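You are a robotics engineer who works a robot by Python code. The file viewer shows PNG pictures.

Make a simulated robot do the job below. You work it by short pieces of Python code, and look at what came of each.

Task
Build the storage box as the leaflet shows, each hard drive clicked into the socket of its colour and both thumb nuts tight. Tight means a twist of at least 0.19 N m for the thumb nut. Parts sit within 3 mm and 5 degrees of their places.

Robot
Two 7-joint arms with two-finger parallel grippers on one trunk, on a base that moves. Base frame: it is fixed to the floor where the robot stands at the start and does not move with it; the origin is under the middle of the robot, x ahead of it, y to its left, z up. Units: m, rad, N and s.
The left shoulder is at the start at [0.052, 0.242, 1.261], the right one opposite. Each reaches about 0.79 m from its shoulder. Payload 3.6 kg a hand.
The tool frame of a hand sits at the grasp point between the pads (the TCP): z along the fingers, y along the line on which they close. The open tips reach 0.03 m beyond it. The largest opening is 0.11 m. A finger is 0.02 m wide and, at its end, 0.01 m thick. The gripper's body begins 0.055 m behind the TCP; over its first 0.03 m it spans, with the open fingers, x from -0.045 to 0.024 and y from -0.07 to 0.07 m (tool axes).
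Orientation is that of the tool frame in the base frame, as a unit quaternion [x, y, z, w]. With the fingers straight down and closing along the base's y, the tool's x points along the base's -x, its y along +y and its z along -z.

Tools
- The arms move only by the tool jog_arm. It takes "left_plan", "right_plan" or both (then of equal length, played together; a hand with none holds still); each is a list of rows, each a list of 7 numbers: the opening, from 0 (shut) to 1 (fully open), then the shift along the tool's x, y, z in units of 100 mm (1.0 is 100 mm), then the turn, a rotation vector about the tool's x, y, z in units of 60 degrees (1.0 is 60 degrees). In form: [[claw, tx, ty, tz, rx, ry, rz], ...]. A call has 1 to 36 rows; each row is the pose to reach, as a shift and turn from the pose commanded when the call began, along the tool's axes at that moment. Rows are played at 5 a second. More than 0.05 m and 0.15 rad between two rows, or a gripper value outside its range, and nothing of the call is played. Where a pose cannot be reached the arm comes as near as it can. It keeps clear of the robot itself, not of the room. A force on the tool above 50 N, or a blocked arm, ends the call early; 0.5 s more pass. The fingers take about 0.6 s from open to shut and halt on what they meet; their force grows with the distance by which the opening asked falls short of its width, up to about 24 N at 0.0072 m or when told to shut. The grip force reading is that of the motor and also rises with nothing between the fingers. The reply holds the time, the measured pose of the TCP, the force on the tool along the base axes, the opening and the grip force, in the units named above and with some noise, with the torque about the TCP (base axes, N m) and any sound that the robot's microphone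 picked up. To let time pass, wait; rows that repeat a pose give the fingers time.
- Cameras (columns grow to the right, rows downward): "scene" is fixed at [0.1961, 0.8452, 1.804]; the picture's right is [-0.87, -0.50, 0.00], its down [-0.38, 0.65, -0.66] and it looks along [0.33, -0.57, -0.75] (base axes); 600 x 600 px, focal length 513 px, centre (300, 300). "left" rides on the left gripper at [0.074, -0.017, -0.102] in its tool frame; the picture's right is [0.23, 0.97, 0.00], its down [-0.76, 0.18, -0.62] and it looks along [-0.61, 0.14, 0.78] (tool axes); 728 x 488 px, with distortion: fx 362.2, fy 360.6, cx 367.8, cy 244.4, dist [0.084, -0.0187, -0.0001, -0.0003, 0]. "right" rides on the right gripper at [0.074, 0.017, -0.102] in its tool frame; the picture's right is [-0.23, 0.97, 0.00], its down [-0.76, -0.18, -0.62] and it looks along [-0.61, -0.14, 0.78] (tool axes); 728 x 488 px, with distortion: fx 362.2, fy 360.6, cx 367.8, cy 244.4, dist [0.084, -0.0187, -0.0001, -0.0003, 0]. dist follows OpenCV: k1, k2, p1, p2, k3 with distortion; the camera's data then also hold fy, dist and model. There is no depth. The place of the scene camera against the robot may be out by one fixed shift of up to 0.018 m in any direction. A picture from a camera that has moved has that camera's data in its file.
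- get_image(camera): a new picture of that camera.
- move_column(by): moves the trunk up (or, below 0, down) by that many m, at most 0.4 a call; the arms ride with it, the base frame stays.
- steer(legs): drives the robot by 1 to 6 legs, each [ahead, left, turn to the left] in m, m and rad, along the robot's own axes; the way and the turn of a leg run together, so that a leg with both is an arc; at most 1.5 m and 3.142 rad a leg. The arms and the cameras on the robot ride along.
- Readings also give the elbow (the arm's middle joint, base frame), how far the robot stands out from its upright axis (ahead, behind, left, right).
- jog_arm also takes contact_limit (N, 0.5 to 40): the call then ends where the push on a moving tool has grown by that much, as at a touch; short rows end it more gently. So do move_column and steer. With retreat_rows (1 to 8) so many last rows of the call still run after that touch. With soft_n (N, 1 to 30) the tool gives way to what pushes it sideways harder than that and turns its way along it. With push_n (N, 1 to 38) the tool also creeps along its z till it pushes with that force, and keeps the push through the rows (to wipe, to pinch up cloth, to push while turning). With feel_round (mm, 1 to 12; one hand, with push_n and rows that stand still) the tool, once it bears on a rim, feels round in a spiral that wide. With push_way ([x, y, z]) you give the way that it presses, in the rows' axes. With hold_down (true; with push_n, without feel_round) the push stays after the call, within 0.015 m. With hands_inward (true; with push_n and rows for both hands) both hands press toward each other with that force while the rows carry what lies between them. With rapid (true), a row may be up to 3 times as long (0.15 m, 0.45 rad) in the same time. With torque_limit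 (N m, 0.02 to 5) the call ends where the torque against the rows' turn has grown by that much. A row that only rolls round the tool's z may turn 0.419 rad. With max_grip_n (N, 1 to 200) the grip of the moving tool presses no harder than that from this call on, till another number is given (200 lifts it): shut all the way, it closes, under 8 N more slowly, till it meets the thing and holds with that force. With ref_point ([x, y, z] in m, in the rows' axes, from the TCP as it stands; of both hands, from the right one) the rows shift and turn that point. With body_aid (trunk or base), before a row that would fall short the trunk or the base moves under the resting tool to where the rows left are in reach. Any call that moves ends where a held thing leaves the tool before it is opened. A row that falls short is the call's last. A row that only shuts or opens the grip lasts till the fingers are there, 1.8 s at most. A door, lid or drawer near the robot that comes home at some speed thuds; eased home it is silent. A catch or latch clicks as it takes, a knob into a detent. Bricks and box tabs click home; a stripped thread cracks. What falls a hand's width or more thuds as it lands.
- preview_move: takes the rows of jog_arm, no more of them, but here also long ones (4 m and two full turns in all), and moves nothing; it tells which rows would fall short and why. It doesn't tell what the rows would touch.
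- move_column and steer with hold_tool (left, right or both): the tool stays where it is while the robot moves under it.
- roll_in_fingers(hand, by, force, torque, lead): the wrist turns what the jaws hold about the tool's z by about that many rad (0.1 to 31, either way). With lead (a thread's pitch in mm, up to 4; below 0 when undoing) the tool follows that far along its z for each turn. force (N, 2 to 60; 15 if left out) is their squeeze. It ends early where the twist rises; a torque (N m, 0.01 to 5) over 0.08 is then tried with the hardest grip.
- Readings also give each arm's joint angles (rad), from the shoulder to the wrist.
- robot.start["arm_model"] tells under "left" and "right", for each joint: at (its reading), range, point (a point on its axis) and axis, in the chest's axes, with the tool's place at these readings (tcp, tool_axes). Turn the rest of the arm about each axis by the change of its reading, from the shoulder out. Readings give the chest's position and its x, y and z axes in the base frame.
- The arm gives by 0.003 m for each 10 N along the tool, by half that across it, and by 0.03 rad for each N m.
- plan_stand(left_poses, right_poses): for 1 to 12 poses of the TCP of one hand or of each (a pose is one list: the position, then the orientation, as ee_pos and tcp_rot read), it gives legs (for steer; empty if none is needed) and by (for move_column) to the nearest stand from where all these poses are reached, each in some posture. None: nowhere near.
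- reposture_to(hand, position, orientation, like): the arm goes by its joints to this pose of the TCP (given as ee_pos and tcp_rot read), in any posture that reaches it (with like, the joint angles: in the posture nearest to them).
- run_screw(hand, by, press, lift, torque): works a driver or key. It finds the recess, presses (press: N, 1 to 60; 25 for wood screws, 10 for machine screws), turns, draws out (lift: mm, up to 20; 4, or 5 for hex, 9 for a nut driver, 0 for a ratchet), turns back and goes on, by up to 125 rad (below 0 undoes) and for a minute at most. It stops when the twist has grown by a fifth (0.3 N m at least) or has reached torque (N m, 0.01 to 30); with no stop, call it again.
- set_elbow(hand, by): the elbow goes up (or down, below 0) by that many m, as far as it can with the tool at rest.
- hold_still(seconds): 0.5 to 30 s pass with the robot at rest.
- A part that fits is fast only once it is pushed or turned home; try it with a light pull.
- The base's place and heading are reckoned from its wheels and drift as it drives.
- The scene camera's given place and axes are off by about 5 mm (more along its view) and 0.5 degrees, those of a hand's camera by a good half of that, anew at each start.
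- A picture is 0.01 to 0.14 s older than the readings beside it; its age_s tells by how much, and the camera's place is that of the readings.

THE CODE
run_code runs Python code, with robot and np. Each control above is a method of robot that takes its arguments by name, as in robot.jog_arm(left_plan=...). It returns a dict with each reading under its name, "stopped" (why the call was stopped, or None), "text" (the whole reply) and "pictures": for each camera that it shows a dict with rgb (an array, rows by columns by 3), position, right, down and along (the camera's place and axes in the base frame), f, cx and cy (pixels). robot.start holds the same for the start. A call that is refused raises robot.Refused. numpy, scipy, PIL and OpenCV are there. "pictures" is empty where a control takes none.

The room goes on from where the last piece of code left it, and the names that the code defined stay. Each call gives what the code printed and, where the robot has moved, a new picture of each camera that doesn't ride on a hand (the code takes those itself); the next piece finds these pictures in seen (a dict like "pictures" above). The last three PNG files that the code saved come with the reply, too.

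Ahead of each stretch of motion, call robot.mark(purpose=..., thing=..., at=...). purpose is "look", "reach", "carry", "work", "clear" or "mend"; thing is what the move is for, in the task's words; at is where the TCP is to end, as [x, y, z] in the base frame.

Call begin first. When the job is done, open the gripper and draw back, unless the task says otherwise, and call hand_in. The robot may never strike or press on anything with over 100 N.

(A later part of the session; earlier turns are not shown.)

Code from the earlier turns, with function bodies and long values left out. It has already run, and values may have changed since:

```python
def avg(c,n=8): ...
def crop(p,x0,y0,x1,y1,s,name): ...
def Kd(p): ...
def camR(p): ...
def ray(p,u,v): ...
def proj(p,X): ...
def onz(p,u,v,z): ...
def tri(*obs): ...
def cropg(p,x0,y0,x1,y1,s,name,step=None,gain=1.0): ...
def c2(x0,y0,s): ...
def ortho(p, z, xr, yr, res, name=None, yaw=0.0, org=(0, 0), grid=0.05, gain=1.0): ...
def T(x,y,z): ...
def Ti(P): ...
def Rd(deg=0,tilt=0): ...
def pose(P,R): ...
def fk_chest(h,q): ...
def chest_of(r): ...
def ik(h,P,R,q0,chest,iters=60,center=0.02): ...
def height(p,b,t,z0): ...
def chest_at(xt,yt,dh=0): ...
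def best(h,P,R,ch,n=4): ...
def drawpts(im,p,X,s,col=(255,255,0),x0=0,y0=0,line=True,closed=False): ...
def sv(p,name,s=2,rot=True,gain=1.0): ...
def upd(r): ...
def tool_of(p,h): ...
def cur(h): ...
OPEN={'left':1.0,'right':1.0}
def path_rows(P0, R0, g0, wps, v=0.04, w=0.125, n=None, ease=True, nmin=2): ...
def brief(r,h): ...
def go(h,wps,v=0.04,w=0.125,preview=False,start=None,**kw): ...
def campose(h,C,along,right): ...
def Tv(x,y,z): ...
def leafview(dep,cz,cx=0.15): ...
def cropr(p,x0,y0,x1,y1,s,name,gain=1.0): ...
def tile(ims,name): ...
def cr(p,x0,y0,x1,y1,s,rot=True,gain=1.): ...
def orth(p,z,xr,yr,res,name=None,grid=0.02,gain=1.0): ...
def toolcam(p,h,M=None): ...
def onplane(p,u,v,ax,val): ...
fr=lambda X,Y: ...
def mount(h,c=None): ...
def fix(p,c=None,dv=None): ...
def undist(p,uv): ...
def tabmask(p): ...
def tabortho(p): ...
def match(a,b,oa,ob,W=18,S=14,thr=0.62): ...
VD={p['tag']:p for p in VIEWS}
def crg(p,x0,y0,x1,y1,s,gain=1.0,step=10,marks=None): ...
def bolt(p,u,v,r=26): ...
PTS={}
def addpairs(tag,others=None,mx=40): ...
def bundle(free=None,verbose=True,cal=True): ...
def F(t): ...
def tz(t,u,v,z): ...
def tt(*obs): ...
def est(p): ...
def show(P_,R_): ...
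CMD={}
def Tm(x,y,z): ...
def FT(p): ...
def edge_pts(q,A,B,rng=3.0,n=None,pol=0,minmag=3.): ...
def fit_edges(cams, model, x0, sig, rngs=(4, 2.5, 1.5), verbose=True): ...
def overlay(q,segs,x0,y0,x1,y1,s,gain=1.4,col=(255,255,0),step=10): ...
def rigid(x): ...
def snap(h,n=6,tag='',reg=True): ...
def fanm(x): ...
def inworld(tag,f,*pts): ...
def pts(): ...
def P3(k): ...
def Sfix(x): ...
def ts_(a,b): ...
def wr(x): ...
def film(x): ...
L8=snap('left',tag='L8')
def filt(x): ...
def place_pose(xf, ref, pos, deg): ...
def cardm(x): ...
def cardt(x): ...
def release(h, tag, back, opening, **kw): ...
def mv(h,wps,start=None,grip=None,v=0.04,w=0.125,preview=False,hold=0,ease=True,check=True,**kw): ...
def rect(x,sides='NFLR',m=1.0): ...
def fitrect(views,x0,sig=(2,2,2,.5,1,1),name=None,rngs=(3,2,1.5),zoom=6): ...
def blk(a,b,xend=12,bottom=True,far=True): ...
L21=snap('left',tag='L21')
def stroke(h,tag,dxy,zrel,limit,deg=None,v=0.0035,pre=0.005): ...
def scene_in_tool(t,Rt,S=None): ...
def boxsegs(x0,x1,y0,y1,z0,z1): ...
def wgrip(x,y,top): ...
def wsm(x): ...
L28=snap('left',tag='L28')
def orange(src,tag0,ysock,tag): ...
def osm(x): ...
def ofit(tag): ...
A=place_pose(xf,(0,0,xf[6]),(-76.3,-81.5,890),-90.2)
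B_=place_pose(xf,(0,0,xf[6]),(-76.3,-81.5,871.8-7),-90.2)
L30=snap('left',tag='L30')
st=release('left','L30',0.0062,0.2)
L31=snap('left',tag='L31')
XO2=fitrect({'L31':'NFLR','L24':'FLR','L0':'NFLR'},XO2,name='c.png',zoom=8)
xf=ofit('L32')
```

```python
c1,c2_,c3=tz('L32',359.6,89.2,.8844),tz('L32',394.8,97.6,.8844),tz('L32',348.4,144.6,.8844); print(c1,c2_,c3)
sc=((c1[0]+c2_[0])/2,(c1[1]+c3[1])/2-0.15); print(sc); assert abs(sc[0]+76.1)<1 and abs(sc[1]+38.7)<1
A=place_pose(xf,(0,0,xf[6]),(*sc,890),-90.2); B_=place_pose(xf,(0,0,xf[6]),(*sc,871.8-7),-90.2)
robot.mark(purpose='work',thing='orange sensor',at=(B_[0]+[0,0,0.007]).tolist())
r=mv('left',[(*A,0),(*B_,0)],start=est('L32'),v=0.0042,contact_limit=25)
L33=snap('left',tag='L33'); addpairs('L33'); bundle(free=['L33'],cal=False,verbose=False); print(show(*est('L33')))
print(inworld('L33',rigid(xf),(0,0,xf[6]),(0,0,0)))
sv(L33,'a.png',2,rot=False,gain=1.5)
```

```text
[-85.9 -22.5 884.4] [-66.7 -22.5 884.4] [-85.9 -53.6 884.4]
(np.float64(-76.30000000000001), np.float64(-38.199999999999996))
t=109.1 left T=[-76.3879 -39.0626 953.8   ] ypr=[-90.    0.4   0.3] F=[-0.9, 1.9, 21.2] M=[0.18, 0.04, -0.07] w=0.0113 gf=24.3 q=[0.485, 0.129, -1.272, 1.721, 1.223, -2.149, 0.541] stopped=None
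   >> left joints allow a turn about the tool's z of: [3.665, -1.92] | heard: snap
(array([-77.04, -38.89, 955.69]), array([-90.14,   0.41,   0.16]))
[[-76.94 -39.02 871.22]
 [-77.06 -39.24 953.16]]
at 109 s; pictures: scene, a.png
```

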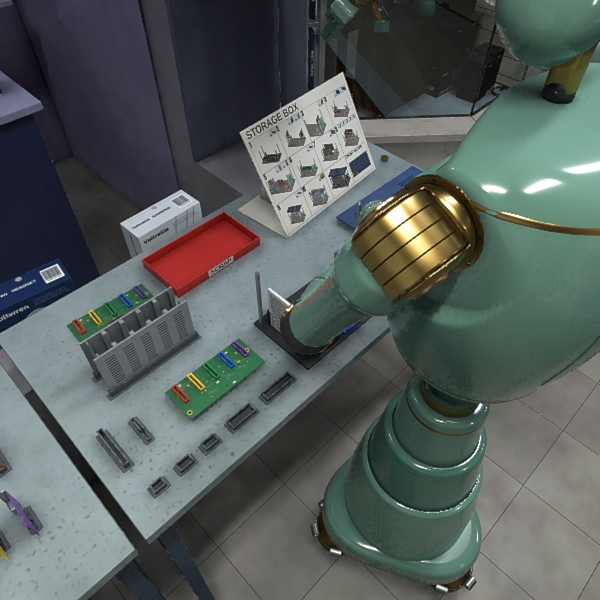

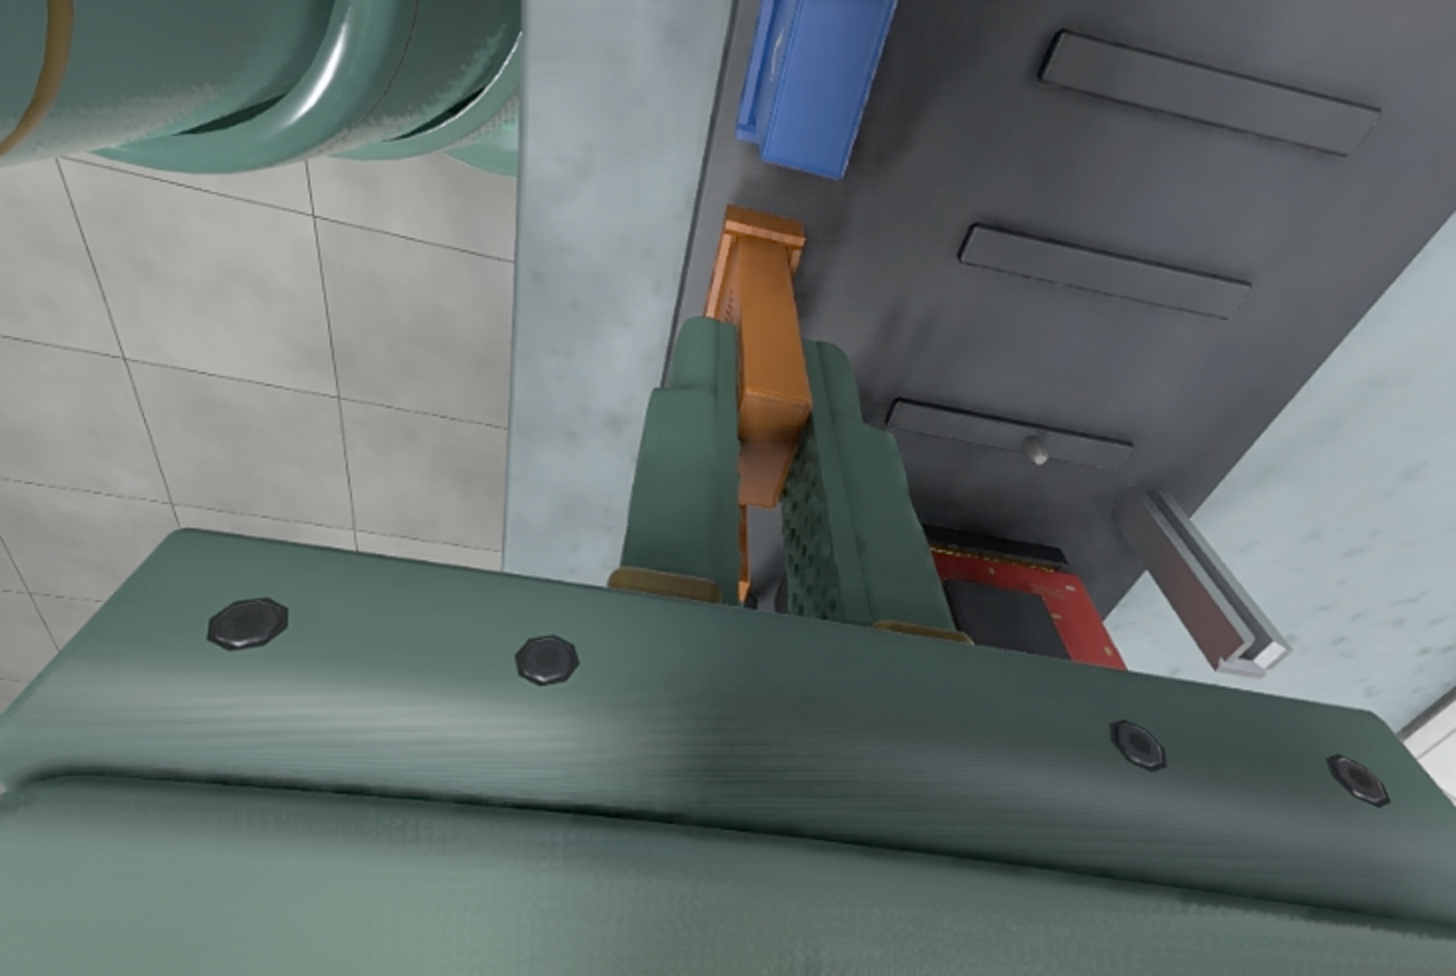

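```python
tile([crg(L8,440,55,728,230,6,1.1)],'a.png')
tile([crg(L21,465,0,728,240,5,1.1),crg(L28,455,120,610,215,5,1.1)],'b.png')
```

```text
at 109 s; pictures: a.png
```

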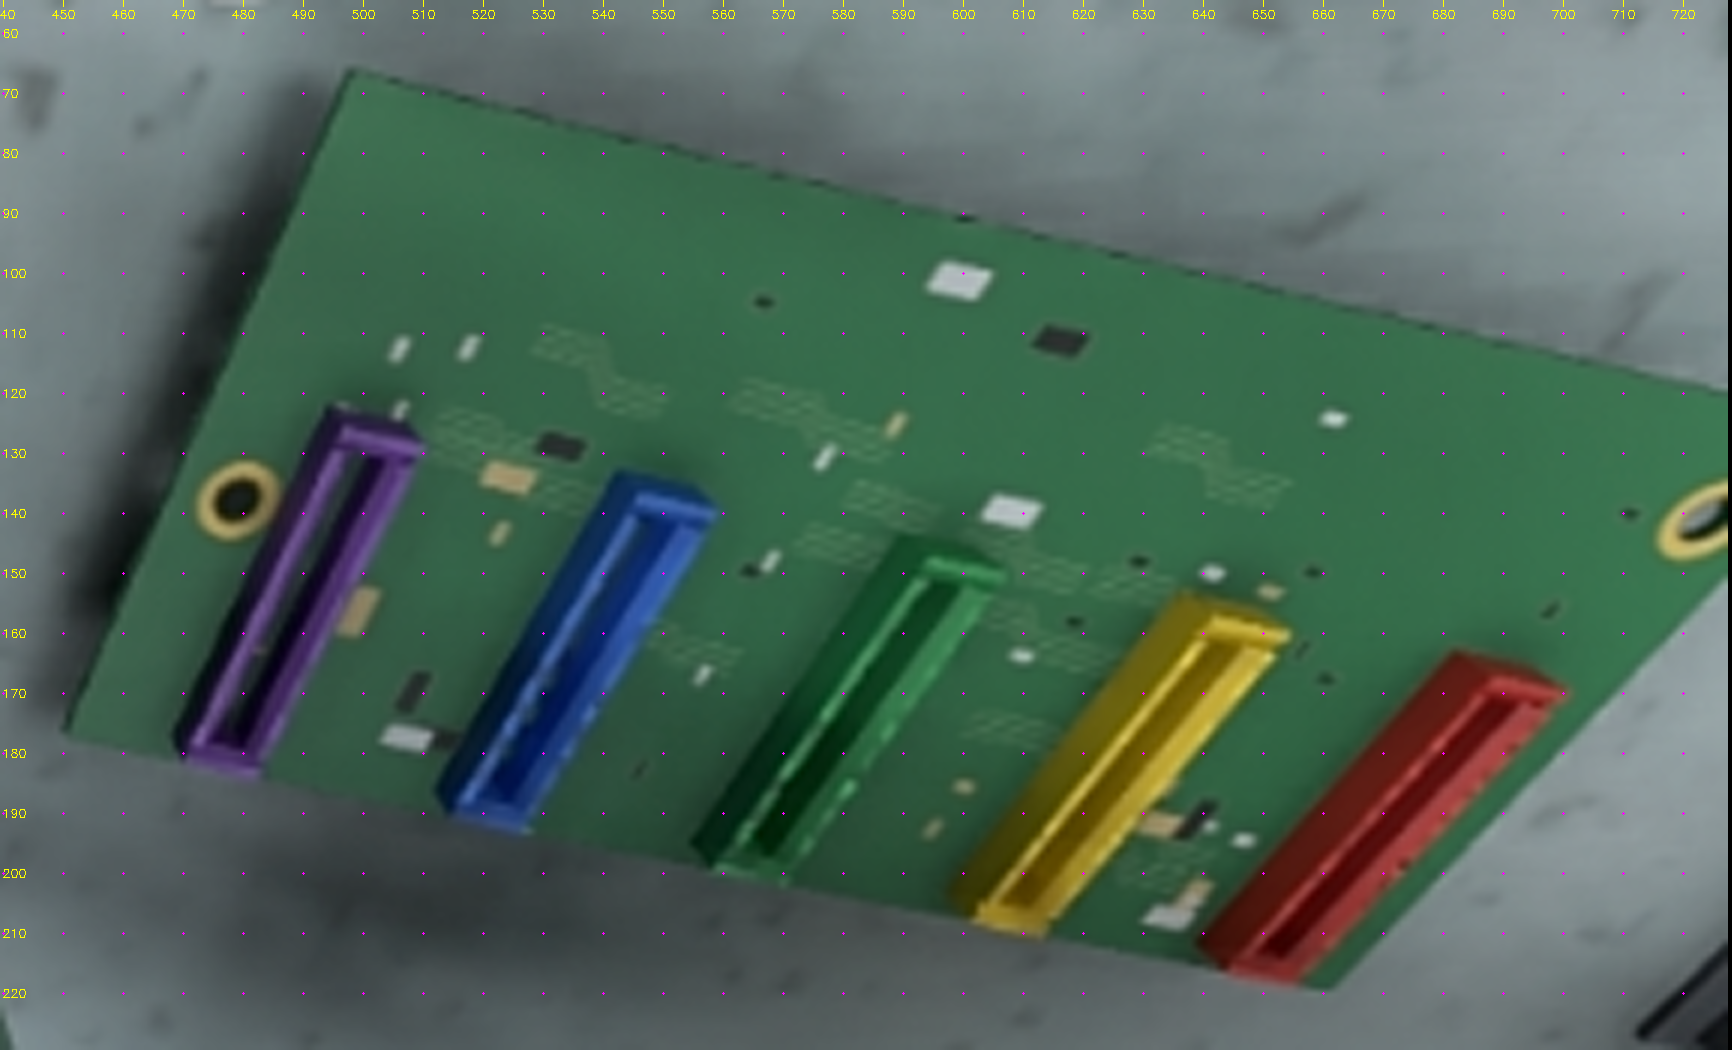

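```python
PTS['holeR']['L8']=(479.1,137.9)
XP=fitrect({'L8':'FR','L1b':'FLR','L28':'L','L21':'R','L15':'NFR','L0':'NFLR','L10':'FL'},[28,330,879.5,0,44,101.5],sig=(3,3,2,.5,2,2),name='b.png',zoom=1,rngs=(4,2,1.5))
def socks(x):
    # x: xc, y of green, z, yaw, a, b, pitch
    f=lambda k,s,m=1.0:rect([x[0]-np.sin(np.radians(x[3]))*k*x[6],x[1]+k*x[6],x[2],x[3],x[4],x[5]],s,m)
    return {'L8':f(-2,'L')+f(-1,'L')+f(1,'LF')+f(2,'L'),'L16':f(2,'RF')+f(1,'RF')+f(-1,'RF'),'L28':f(2,'RF')+f(1,'RF'),'L21':f(-1,'R')+f(-2,'RF'),'L10':f(1,'RF')+f(2,'RF'),'L15':f(-2,'R')+f(-1,'R')}
cams={k:F(k) for k in('L8','L16','L28','L21','L10','L15')}
xs=fit_edges(cams,socks,[42,330,887.5,0,24.5,5.7,40],[3,3,3,.5,1.5,1,.5],rngs=(3,2,1.5))
tile([overlay(cams['L16'],socks(xs)['L16'],480,10,728,270,4,1.1),overlay(cams['L10'],socks(xs)['L10'],0,0,250,135,4,1.1)],'a.png')
print('near end',tz('L8',497,125.5,xs[2]/1000),tz('L8',642,157,xs[2]/1000),tz('L1b',315.5,17.3,xs[2]/1000),tz('L1b',326.8,19.7,xs[2]/1000))
print('holes',tt(*[(t,*uv) for t,uv in PTS['holeR'].items()]),tt(('L28',486.8,151.7),*[(t,*uv) for t,uv in PTS['holeL'].items()]))
print('rib',tt(('L12',483.5,46),('L30',474,144),('L4',513.7,66.5)))
```

```text
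fit [ 27.46 330.99 878.73  -0.14  44.34  99.96] sd [0.11 0.06 0.17 0.07 0.09 0.05] 
  res [(24, -0.03), (25, 0.26), (25, -0.27), (23, 0.22), (12, -0.1), (25, -0.05), (25, 0.11), (3, 0.05), (16, 0.01), (25, -0.05), (25, -0.08), (25, 0.04), (14, -0.12), (13, -0.33), (15, 0.14), (19, -0.01)]
fit [ 43.24 331.11 887.02  -0.11  24.81   5.79  39.99] sd [1.34 0.05 0.11 0.04 1.34 0.07 0.02] 
  res [(18, 0.01), (20, -0.02), (21, -0.03), (3, -0.21), (21, 0.16), (25, -0.03), (9, -0.11), (25, -0.1), (6, -0.05), (19, -0.46), (4, 0.12), (22, 0.05), (5, 0.23), (20, 0.03), (4, 0.11), (25, 0.22), (25, 0.06), (6, -0.06), (24, -0.06), (6, 0.08), (24, -0.03), (5, -0.04), (17, -0.03), (19, -0.13)]
near end [ 19.4 245.7 887. ] [ 19.6 365.4 887. ] [ 19.4 326.2 887. ] [ 19.3 337.  887. ]
holes (array([ 33.5, 239.7, 879.7]), [0.0, 0.5, 0.4, 0.1]) (array([ -1.6, 421.9, 879. ]), [0.1, 0.1, 0.2])
rib (array([-27.3, -69.3, 885.3]), [1.4, 1.7, 0.6])
at 109 s; pictures: b.png, a.png
```

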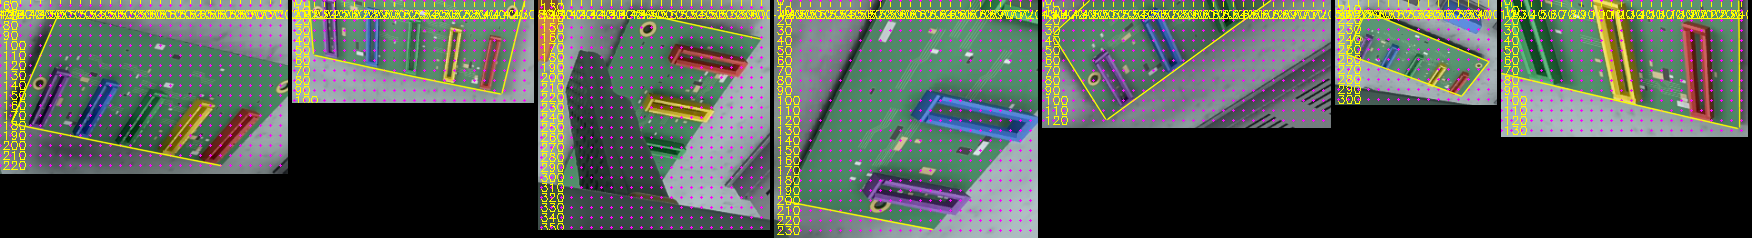

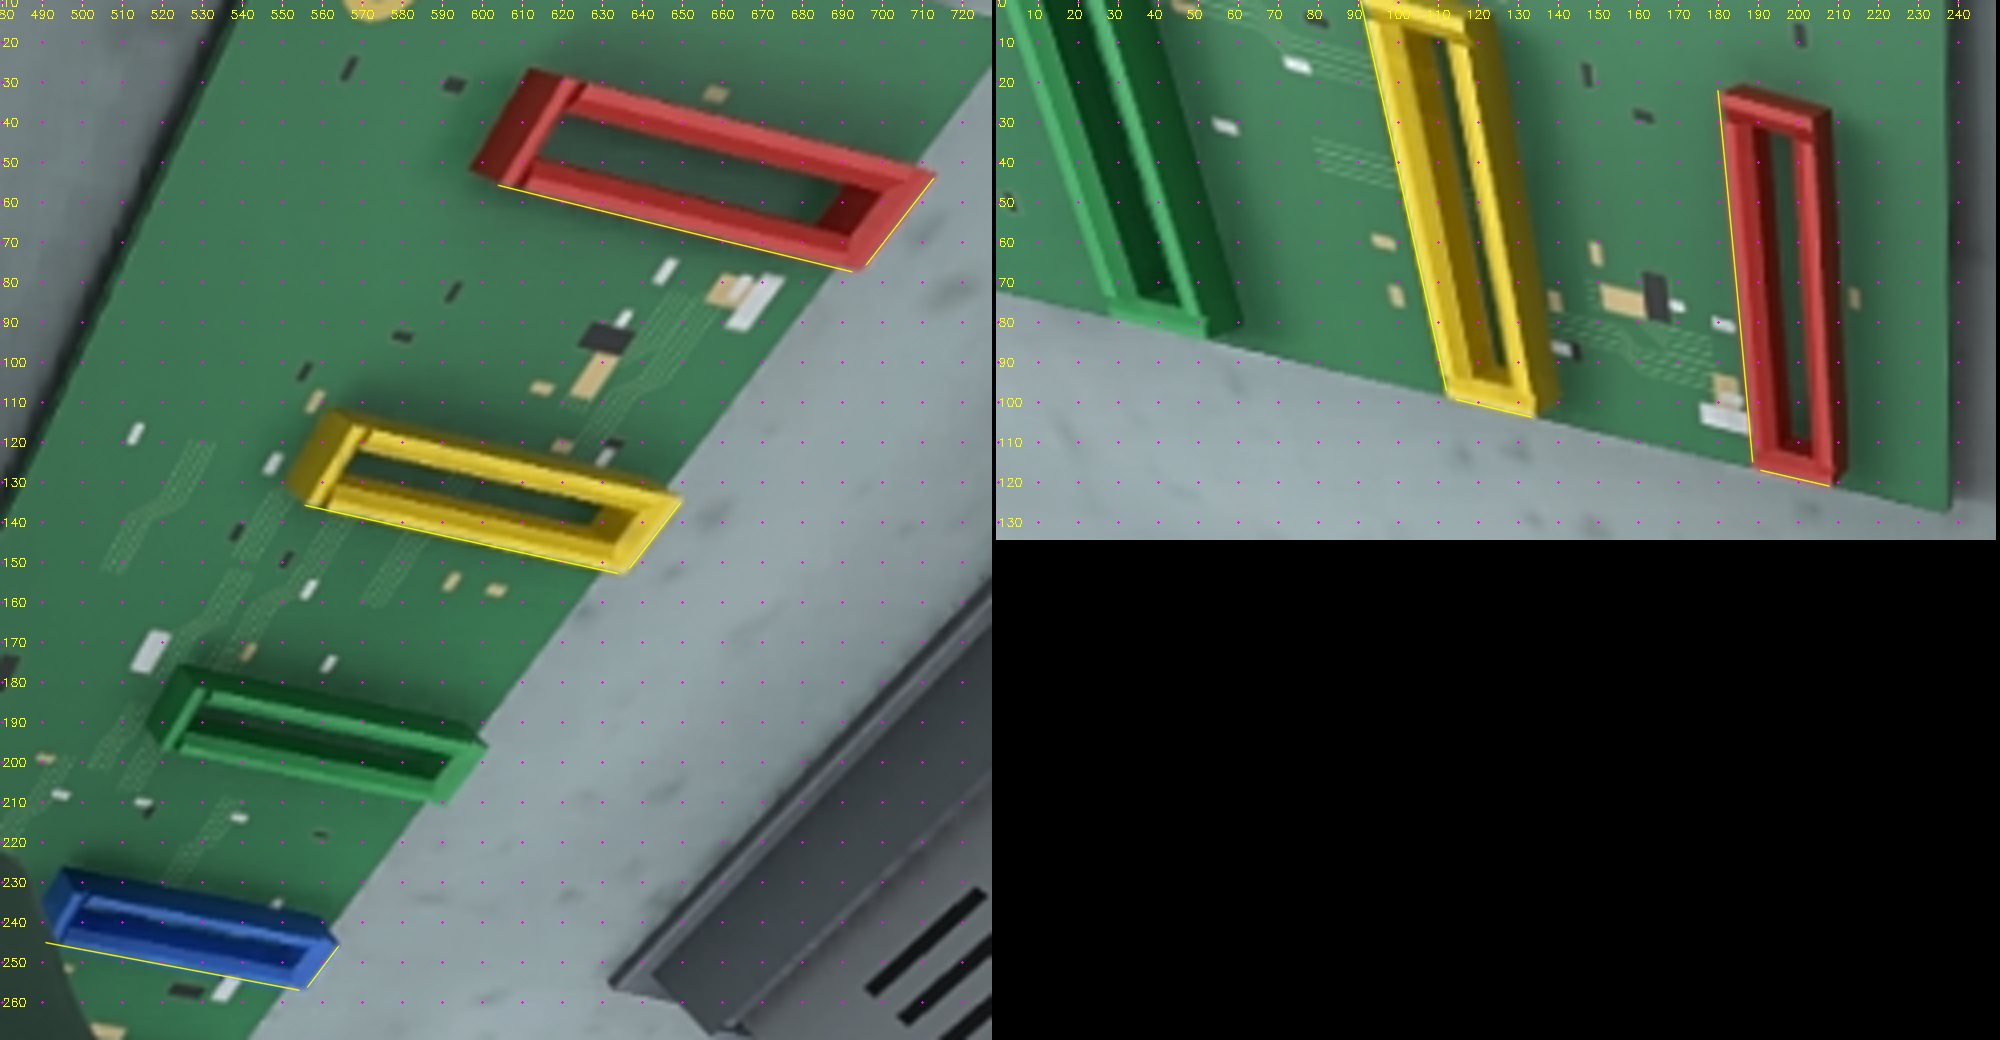

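```python
robot.mark(purpose='clear',thing='orange sensor',at=Tm(-76,-38,1000).tolist())
st=release('left','L33',0.0072,0.2)
robot.mark(purpose='reach',thing='backplane',at=Tm(30,331,910.5).tolist())
r=mv('left',[(Tm(-76.5,-38,992),Rd(-90.2),0.2),(Tm(-45,10,1035),Rd(-75),0.22),(Tm(10,120,1052),Rd(-45),0.24),(Tm(18,220,1048),Rd(-22),0.24),(Tm(29,315,1000),Rd(-3),0.24),(Tm(30,331,955),Rd(-0.14),0.24)],start=st,v=0.044,w=0.13)
L34=snap('left',tag='L34'); sv(L34,'a.png',2.5,rot=False,gain=1.1)
print(addpairs('L34')); bundle(); print(show(*est('L34')))
```

```text
t=109.8 left T=[-75.0686 -37.7861 953.5   ] ypr=[-89.8   0.5   0.4] F=[-0.1, 0.7, -1.3] M=[0.03, 0.01, -0.02] w=0.0222 gf=0.2 q=[0.483, 0.134, -1.272, 1.726, 1.225, -2.149, 0.543] stopped=None
   >> left joints allow a turn about the tool's z of: [3.665, -1.92]
t=113.3 left T=[ 29.3057 332.4173 953.9   ] ypr=[-0.   0.2 -0. ] F=[0.7, 0.9, 0.7] M=[-0.03, 0.05, -0.03] w=0.0266 gf=0.1 q=[0.183, 0.873, -0.527, 1.77, 1.375, -1.758, 1.087] stopped=None
   >> left joints allow a turn about the tool's z of: [4.014, -1.92]
{'L1': 40, 'L1b': 40, 'R1': 6, 'L2': 5, 'L3': 4, 'L4': 8, 'L0': 17, 'L6': 13, 'L7': 7, 'L8': 10, 'L9': 3, 'L10': 9, 'L11': 9, 'L12': 8, 'L13': 7, 'L14': 7, 'L15': 18, 'L16': 13, 'L21': 18, 'L24': 16, 'L25': 11, 'L28': 21, 'L29g': 12, 'L31': 27, 'L32g': 20}
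left [-3.15 -4.56  1.93 -0.42 -0.09 -0.12] sd [0.17 0.09 0.4  0.02 0.02 0.03]
right [ 1.13 -1.32 -0.76 -0.18 -0.26  0.04] sd [0.2  0.13 0.42 0.05 0.06 0.06]
zt 0.8599 sd 0.0004 g [  9.73  30.11   0.9   23.34 -64.25  45.72  25.09]
  L30 [-1.    0.06 -0.7  -0.    0.04 -0.05] sd [0.45 0.47 0.48 0.07 0.07 0.07]
  L31 [ 1.12 -0.03 -0.59 -0.08  0.07 -0.05] sd [0.22 0.22 0.26 0.04 0.05 0.03]
  L32g [ 0.22 -0.39 -0.16  0.06  0.07  0.08] sd [0.2  0.23 0.27 0.04 0.05 0.03]
  L32 [ 0.55 -0.65  0.45  0.04 -0.01 -0.04] sd [0.31 0.25 0.4  0.05 0.06 0.04]
  L33 [ 0.04  1.21  0.01  0.07  0.03 -0.09] sd [0.36 0.31 0.45 0.06 0.07 0.05]
  L34 [-0.48  1.04 -0.73  0.01 -0.09 -0.05] sd [0.18 0.2  0.15 0.03 0.04 0.02]
{('R1', 'L3'): 1.15, ('L1', 'L4'): 1.22, ('L1b', 'L4'): 1.21, ('L2', 'L4'): 1.3, ('L3', 'L4'): 1.39, ('L8', 'L16'): 1.2, ('L25', 'L28'): 1.16, ('L25', 'L29g'): 1.18, ('L25', 'L32g'): 1.16, 'dv': 0.78, 'grip': 0.47}
(array([ 28.49, 332.93, 954.71]), array([ 0.11, -0.05, -0.04]))
at 113 s; pictures: scene, a.png
```

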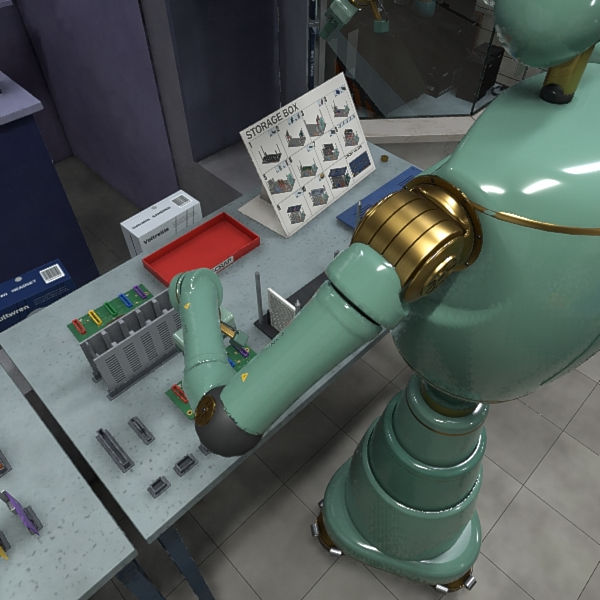

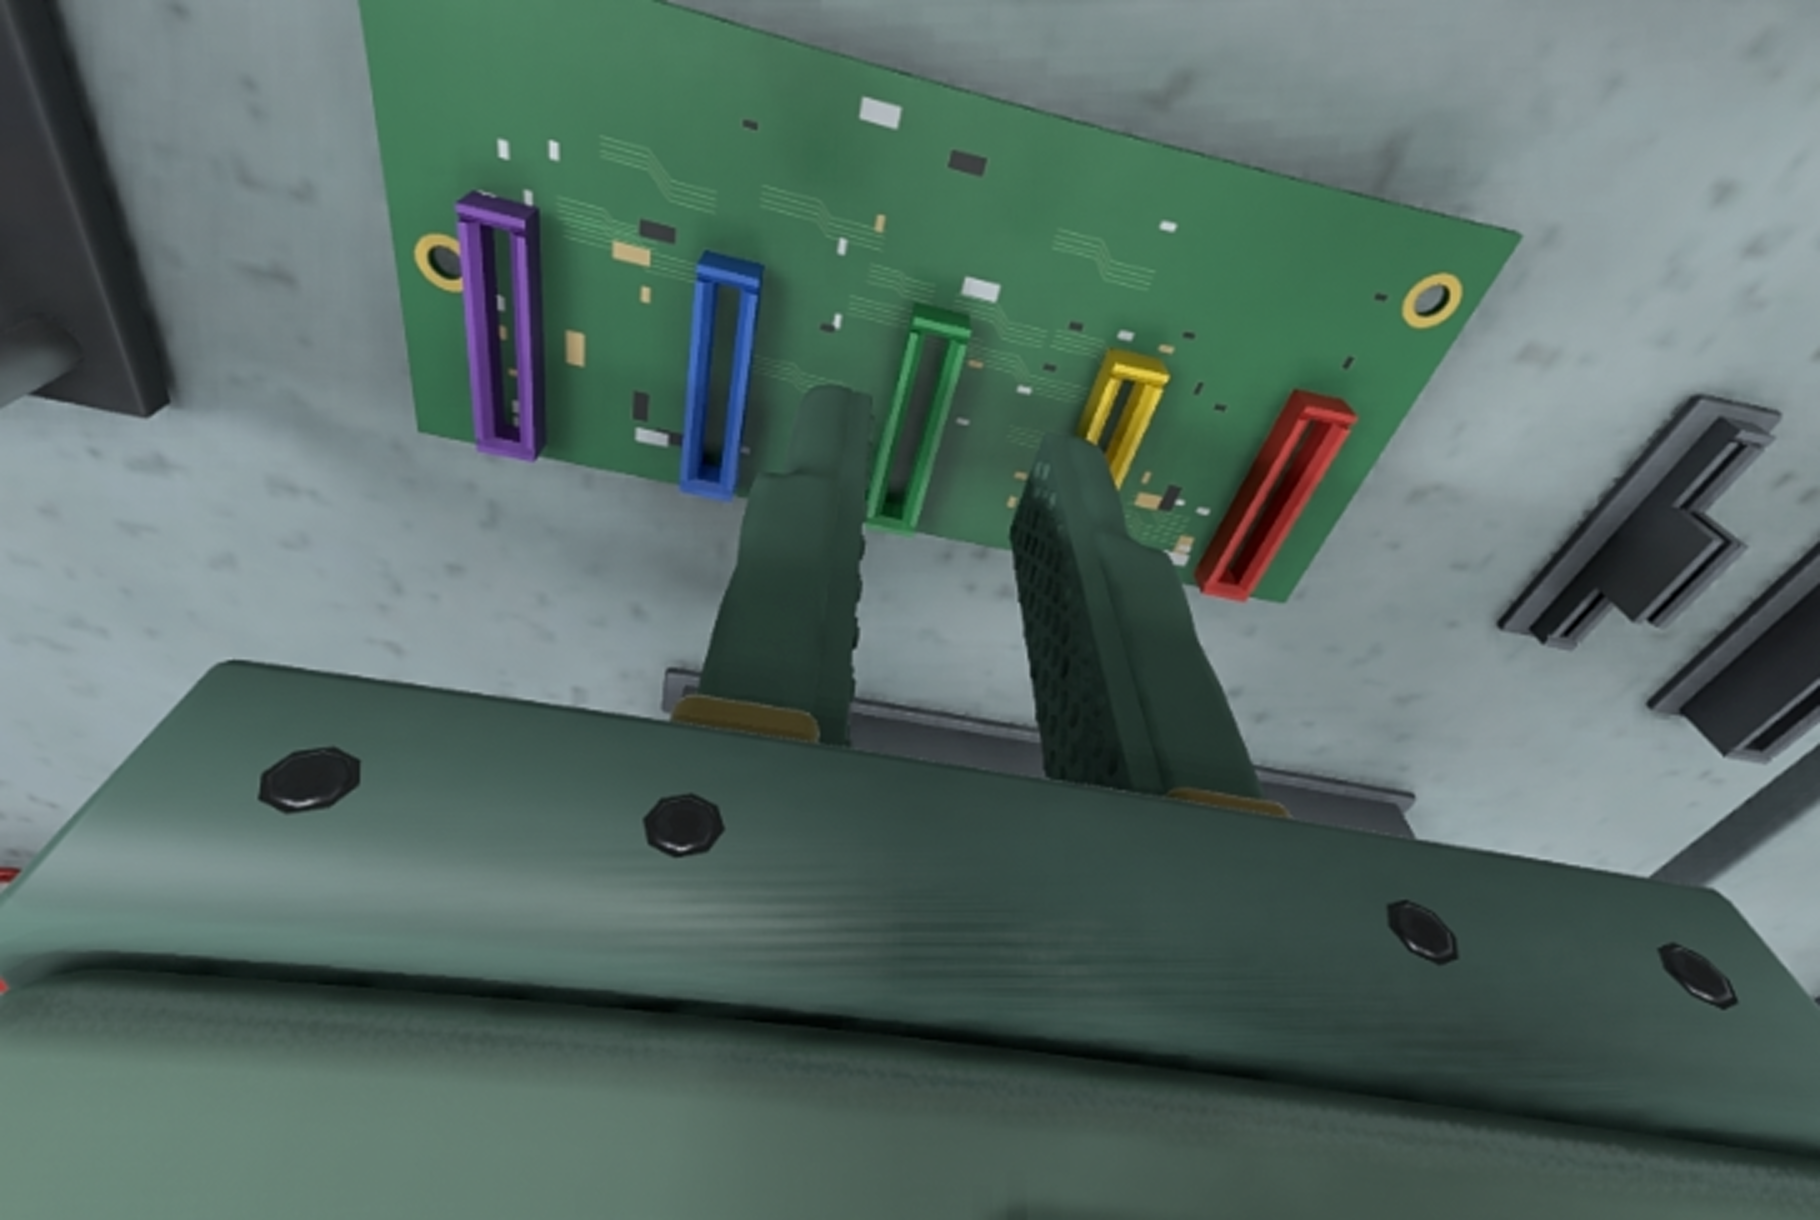

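```python
sv(VD['L34'],'a.png',2,rot=False,gain=1.3)
print(show(*est('L34')), OPEN, CMD)
```

```text
(array([ 28.49, 332.93, 954.71]), array([ 0.11, -0.05, -0.04])) {'left': 0.24, 'right': 0.0} {'left': (array([0.645 , 0.4126, 0.955 ]), Rotation.from_matrix(array([[-0.9666,  0.2561,  0.    ],
                            [ 0.2561,  0.9666,  0.    ],
                            [ 0.    ,  0.    , -1.    ]])))}
at 113 s; pictures: a.png
```

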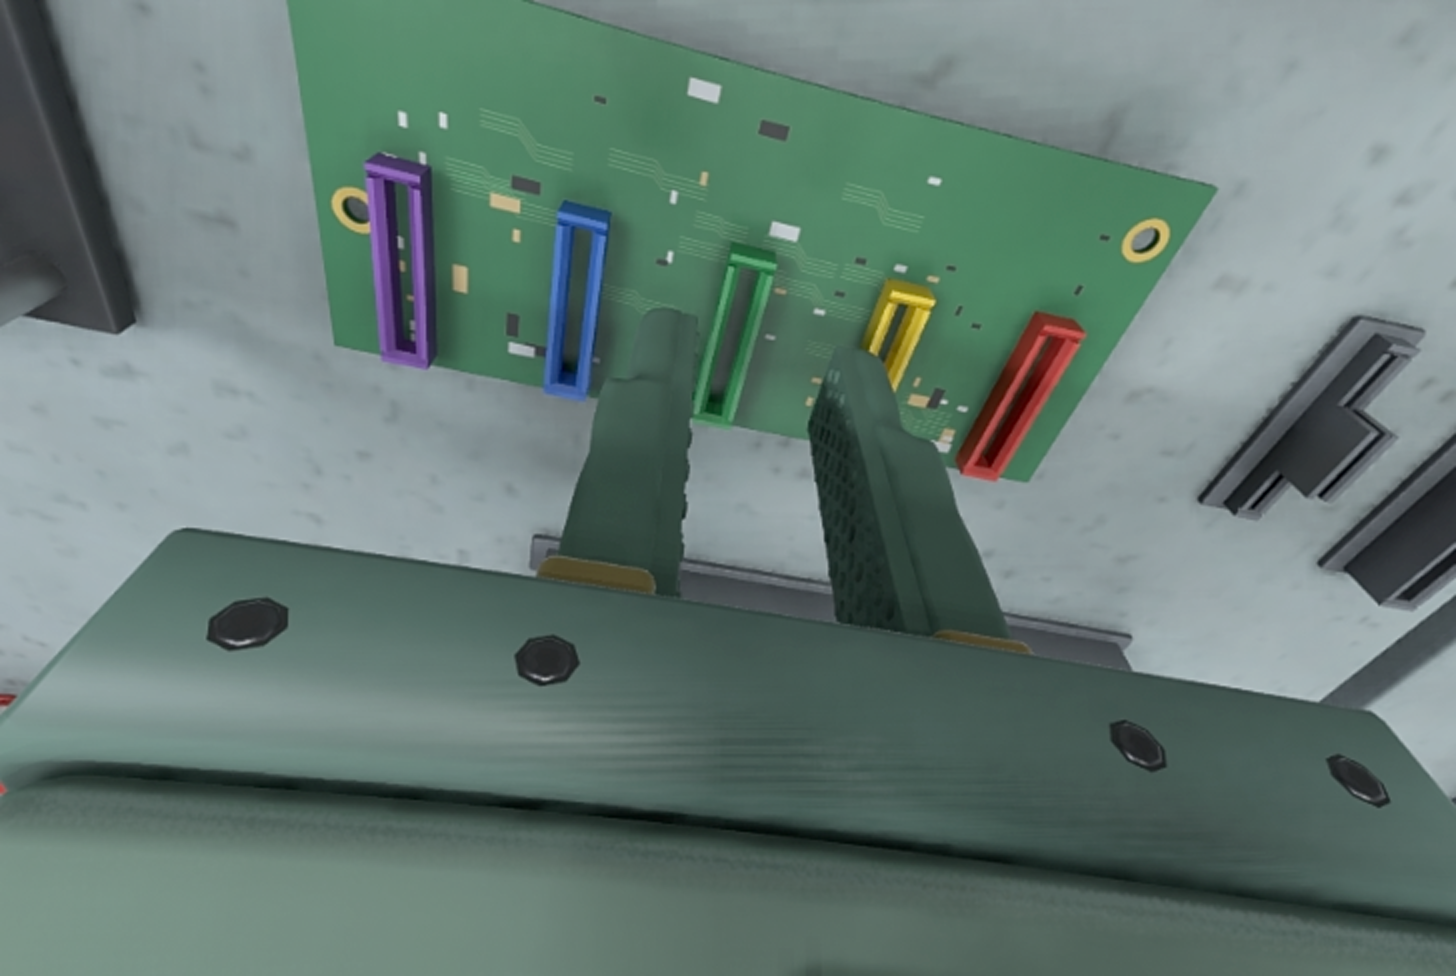

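```python
robot.mark(purpose='reach',thing='backplane',at=[float(v) for v in Tm(30,331,910.3)])
r=mv('left',[(Tm(30,331,922),Rd(-0.14),0.24),(Tm(30,331,910.3),Rd(-0.14),0.24)],start=est('L34'),v=0.012,contact_limit=8)
p=snap('left',tag='L35'); print(addpairs('L35')); bundle(free=['L35'],cal=False); print(show(*est('L35')))
sv(p,'a.png',2,rot=False,gain=1.3)
```

```text
t=115.6 left T=[ 30.6029 331.4136 908.8   ] ypr=[-0.5  0.4  0.1] F=[0.2, 0.5, 0.1] M=[-0.01, 0.04, -0.02] w=0.0266 gf=0.1 q=[0.18, 0.789, -0.557, 1.625, 1.258, -1.641, 0.967] stopped=None
   >> left joints allow a turn about the tool's z of: [4.014, -2.618]
{'L1': 9, 'L1b': 12, 'L0': 6, 'L6': 7, 'L7': 4, 'L10': 4, 'L21': 3, 'L24': 5, 'L28': 8, 'L29g': 6, 'L31': 10, 'L32g': 10, 'L34': 12}
  L35 [-1.04 -0.29  0.88 -0.02 -0.06  0.08] sd [0.09 0.19 0.07 0.06 0.05 0.04]
{('L24', 'L35'): 1.1, 'dv': 0.96}
(array([ 30.86, 331.18, 909.65]), array([-0.4 , -0.01,  0.09]))
at 116 s; pictures: scene, a.png
```

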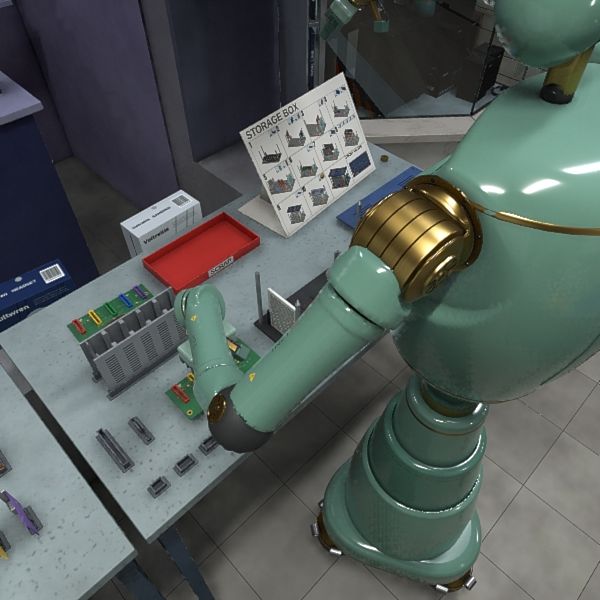

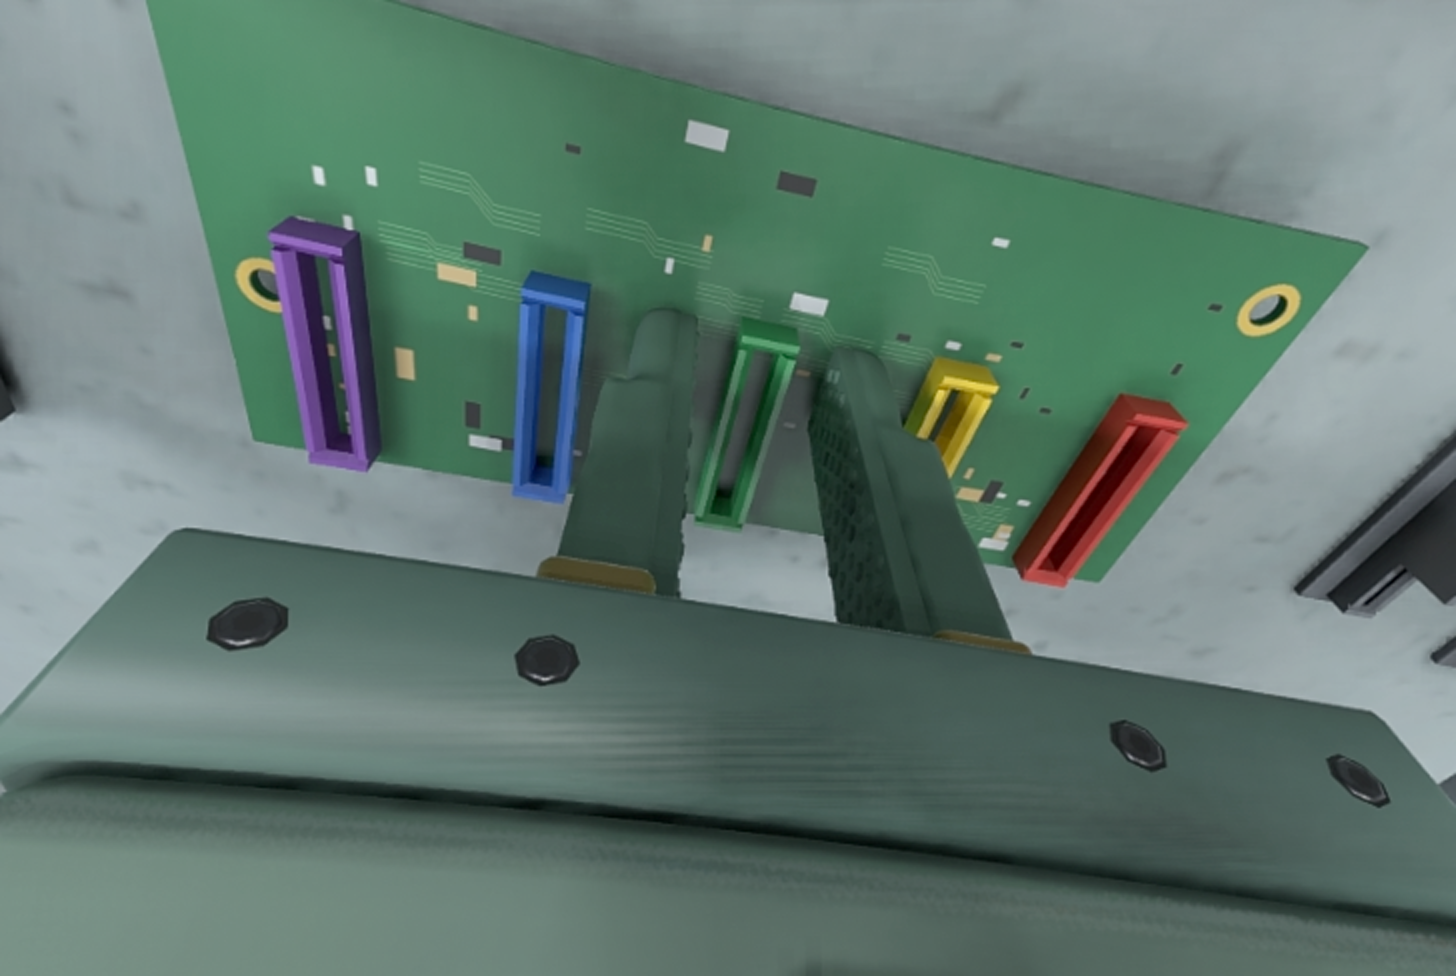

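```python
r=mv('left',[],grip=0.0)
p=snap('left',tag='L35g'); print(addpairs('L35g')); bundle(free=['L35g'],cal=False); print(show(*est('L35g')))
xb=fitrect({'L35g':'NFLR'},[27.5,331,879,-0.14,44.35,100],sig=(2,2,.2,.5,.2,.2),name='b.png',zoom=2)
sv(p,'a.png',2,rot=False,gain=1.3)
```

```text
t=116.1 left T=[ 30.893  331.4898 909.1   ] ypr=[-0.5  0.4  0.1] F=[-0.2, 0.4, 0.2] M=[-0.01, 0.03, -0.01] w=0.0105 gf=24.3 q=[0.182, 0.789, -0.557, 1.625, 1.26, -1.642, 0.969] stopped=None
   >> left joints allow a turn about the tool's z of: [4.014, -2.618]
{'L1': 9, 'L1b': 13, 'L0': 5, 'L6': 7, 'L7': 4, 'L10': 4, 'L21': 3, 'L24': 5, 'L28': 8, 'L29g': 5, 'L31': 10, 'L32g': 10, 'L34': 12, 'L35': 14}
  L35g [-1.5  -0.62  0.43 -0.02 -0.03  0.09] sd [0.07 0.18 0.06 0.05 0.05 0.04]
{('L24', 'L35g'): 1.13, 'dv': 1.1}
(array([ 30.85, 330.78, 909.45]), array([-0.4 ,  0.05,  0.09]))
fit [ 27.7  330.92 878.74  -0.13  44.03  99.8 ] sd [0.1  0.06 0.16 0.05 0.08 0.12] 
  res [(21, -0.04), (16, 0.13), (25, -0.03), (23, 0.01)]
at 116 s; pictures: scene, b.png, a.png
```

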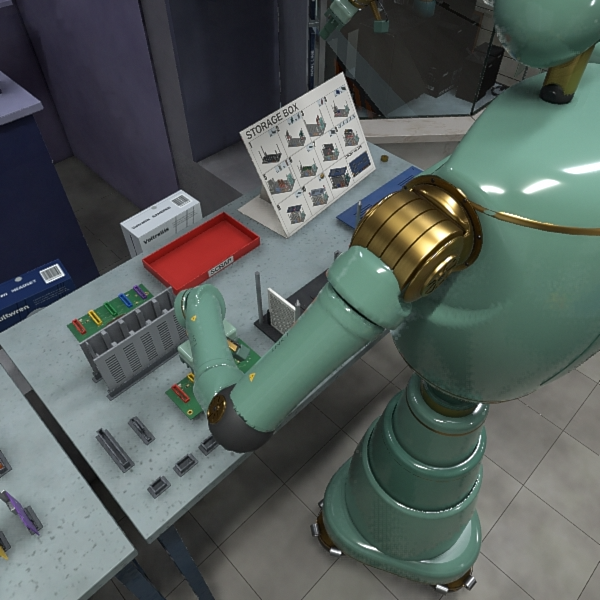

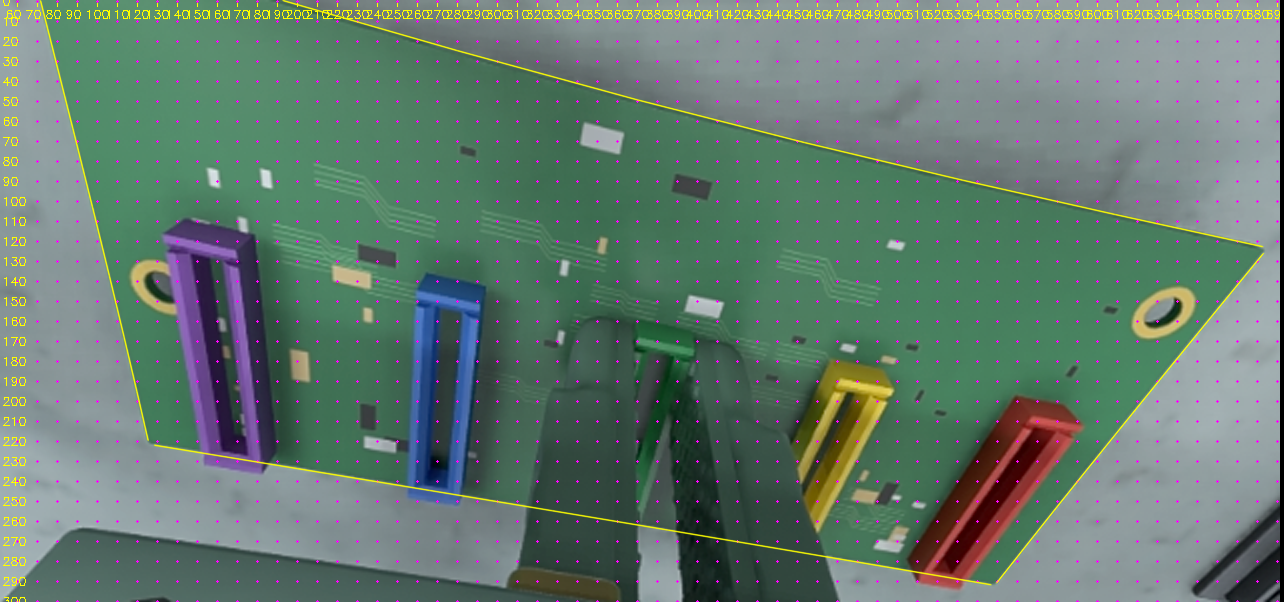

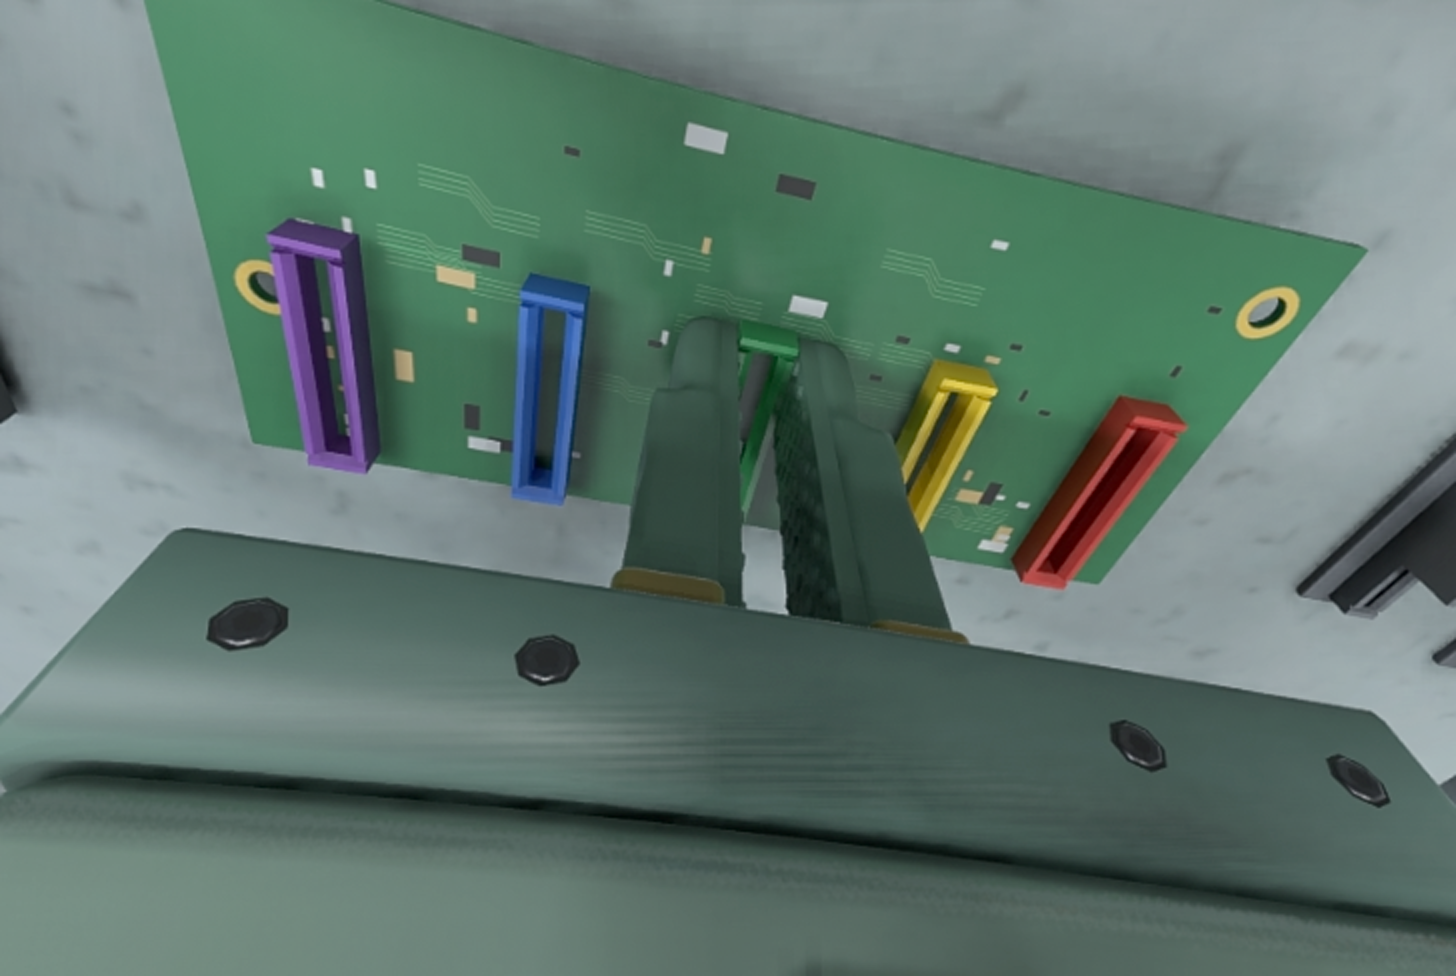

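```python
robot.mark(purpose='carry',thing='backplane',at=[float(v) for v in Tm(14.9,20.9,906.7)])
Rb=Rd(-0.39)
r=mv('left',[(Tm(30.85,330.8,930),Rb,0),(Tm(27,328,1040),Rb,0),(Tm(18,285,1095),Rb,0),(Tm(14.9,65,1095),Rb,0),(Tm(14.9,22,1050),Rb,0),(Tm(14.9,20.9,984),Rb,0)],start=est('L35g'),v=0.03)
p=snap('left',tag='L36'); print(addpairs('L36')); bundle(free=['L36'],cal=False); print(show(*est('L36')))
sv(p,'a.png',2,rot=False,gain=1.3)
```

```text
t=120.6 left T=[ 17.713   20.3613 982.    ] ypr=[-0.5  0.4  0.1] F=[-0.2, 0.3, -1.0] M=[-0.01, -0.01, -0.01] w=0.0105 gf=23.8 q=[0.602, 0.253, -1.098, 1.688, 1.379, -2.147, 1.901] stopped=None
   >> left joints allow a turn about the tool's z of: [4.887, -1.396]
{'R1': 11, 'L0': 4, 'L8': 4, 'L9': 4, 'L18': 3, 'L32': 3}
  L36 [-1.15  0.81 -0.61  0.03  0.05 -0.01] sd [0.36 0.28 0.39 0.06 0.07 0.06]
{'dv': 0.94}
(array([ 16.57,  20.7 , 983.56]), array([-0.47,  0.08,  0.04]))
at 121 s; pictures: scene, a.png
```

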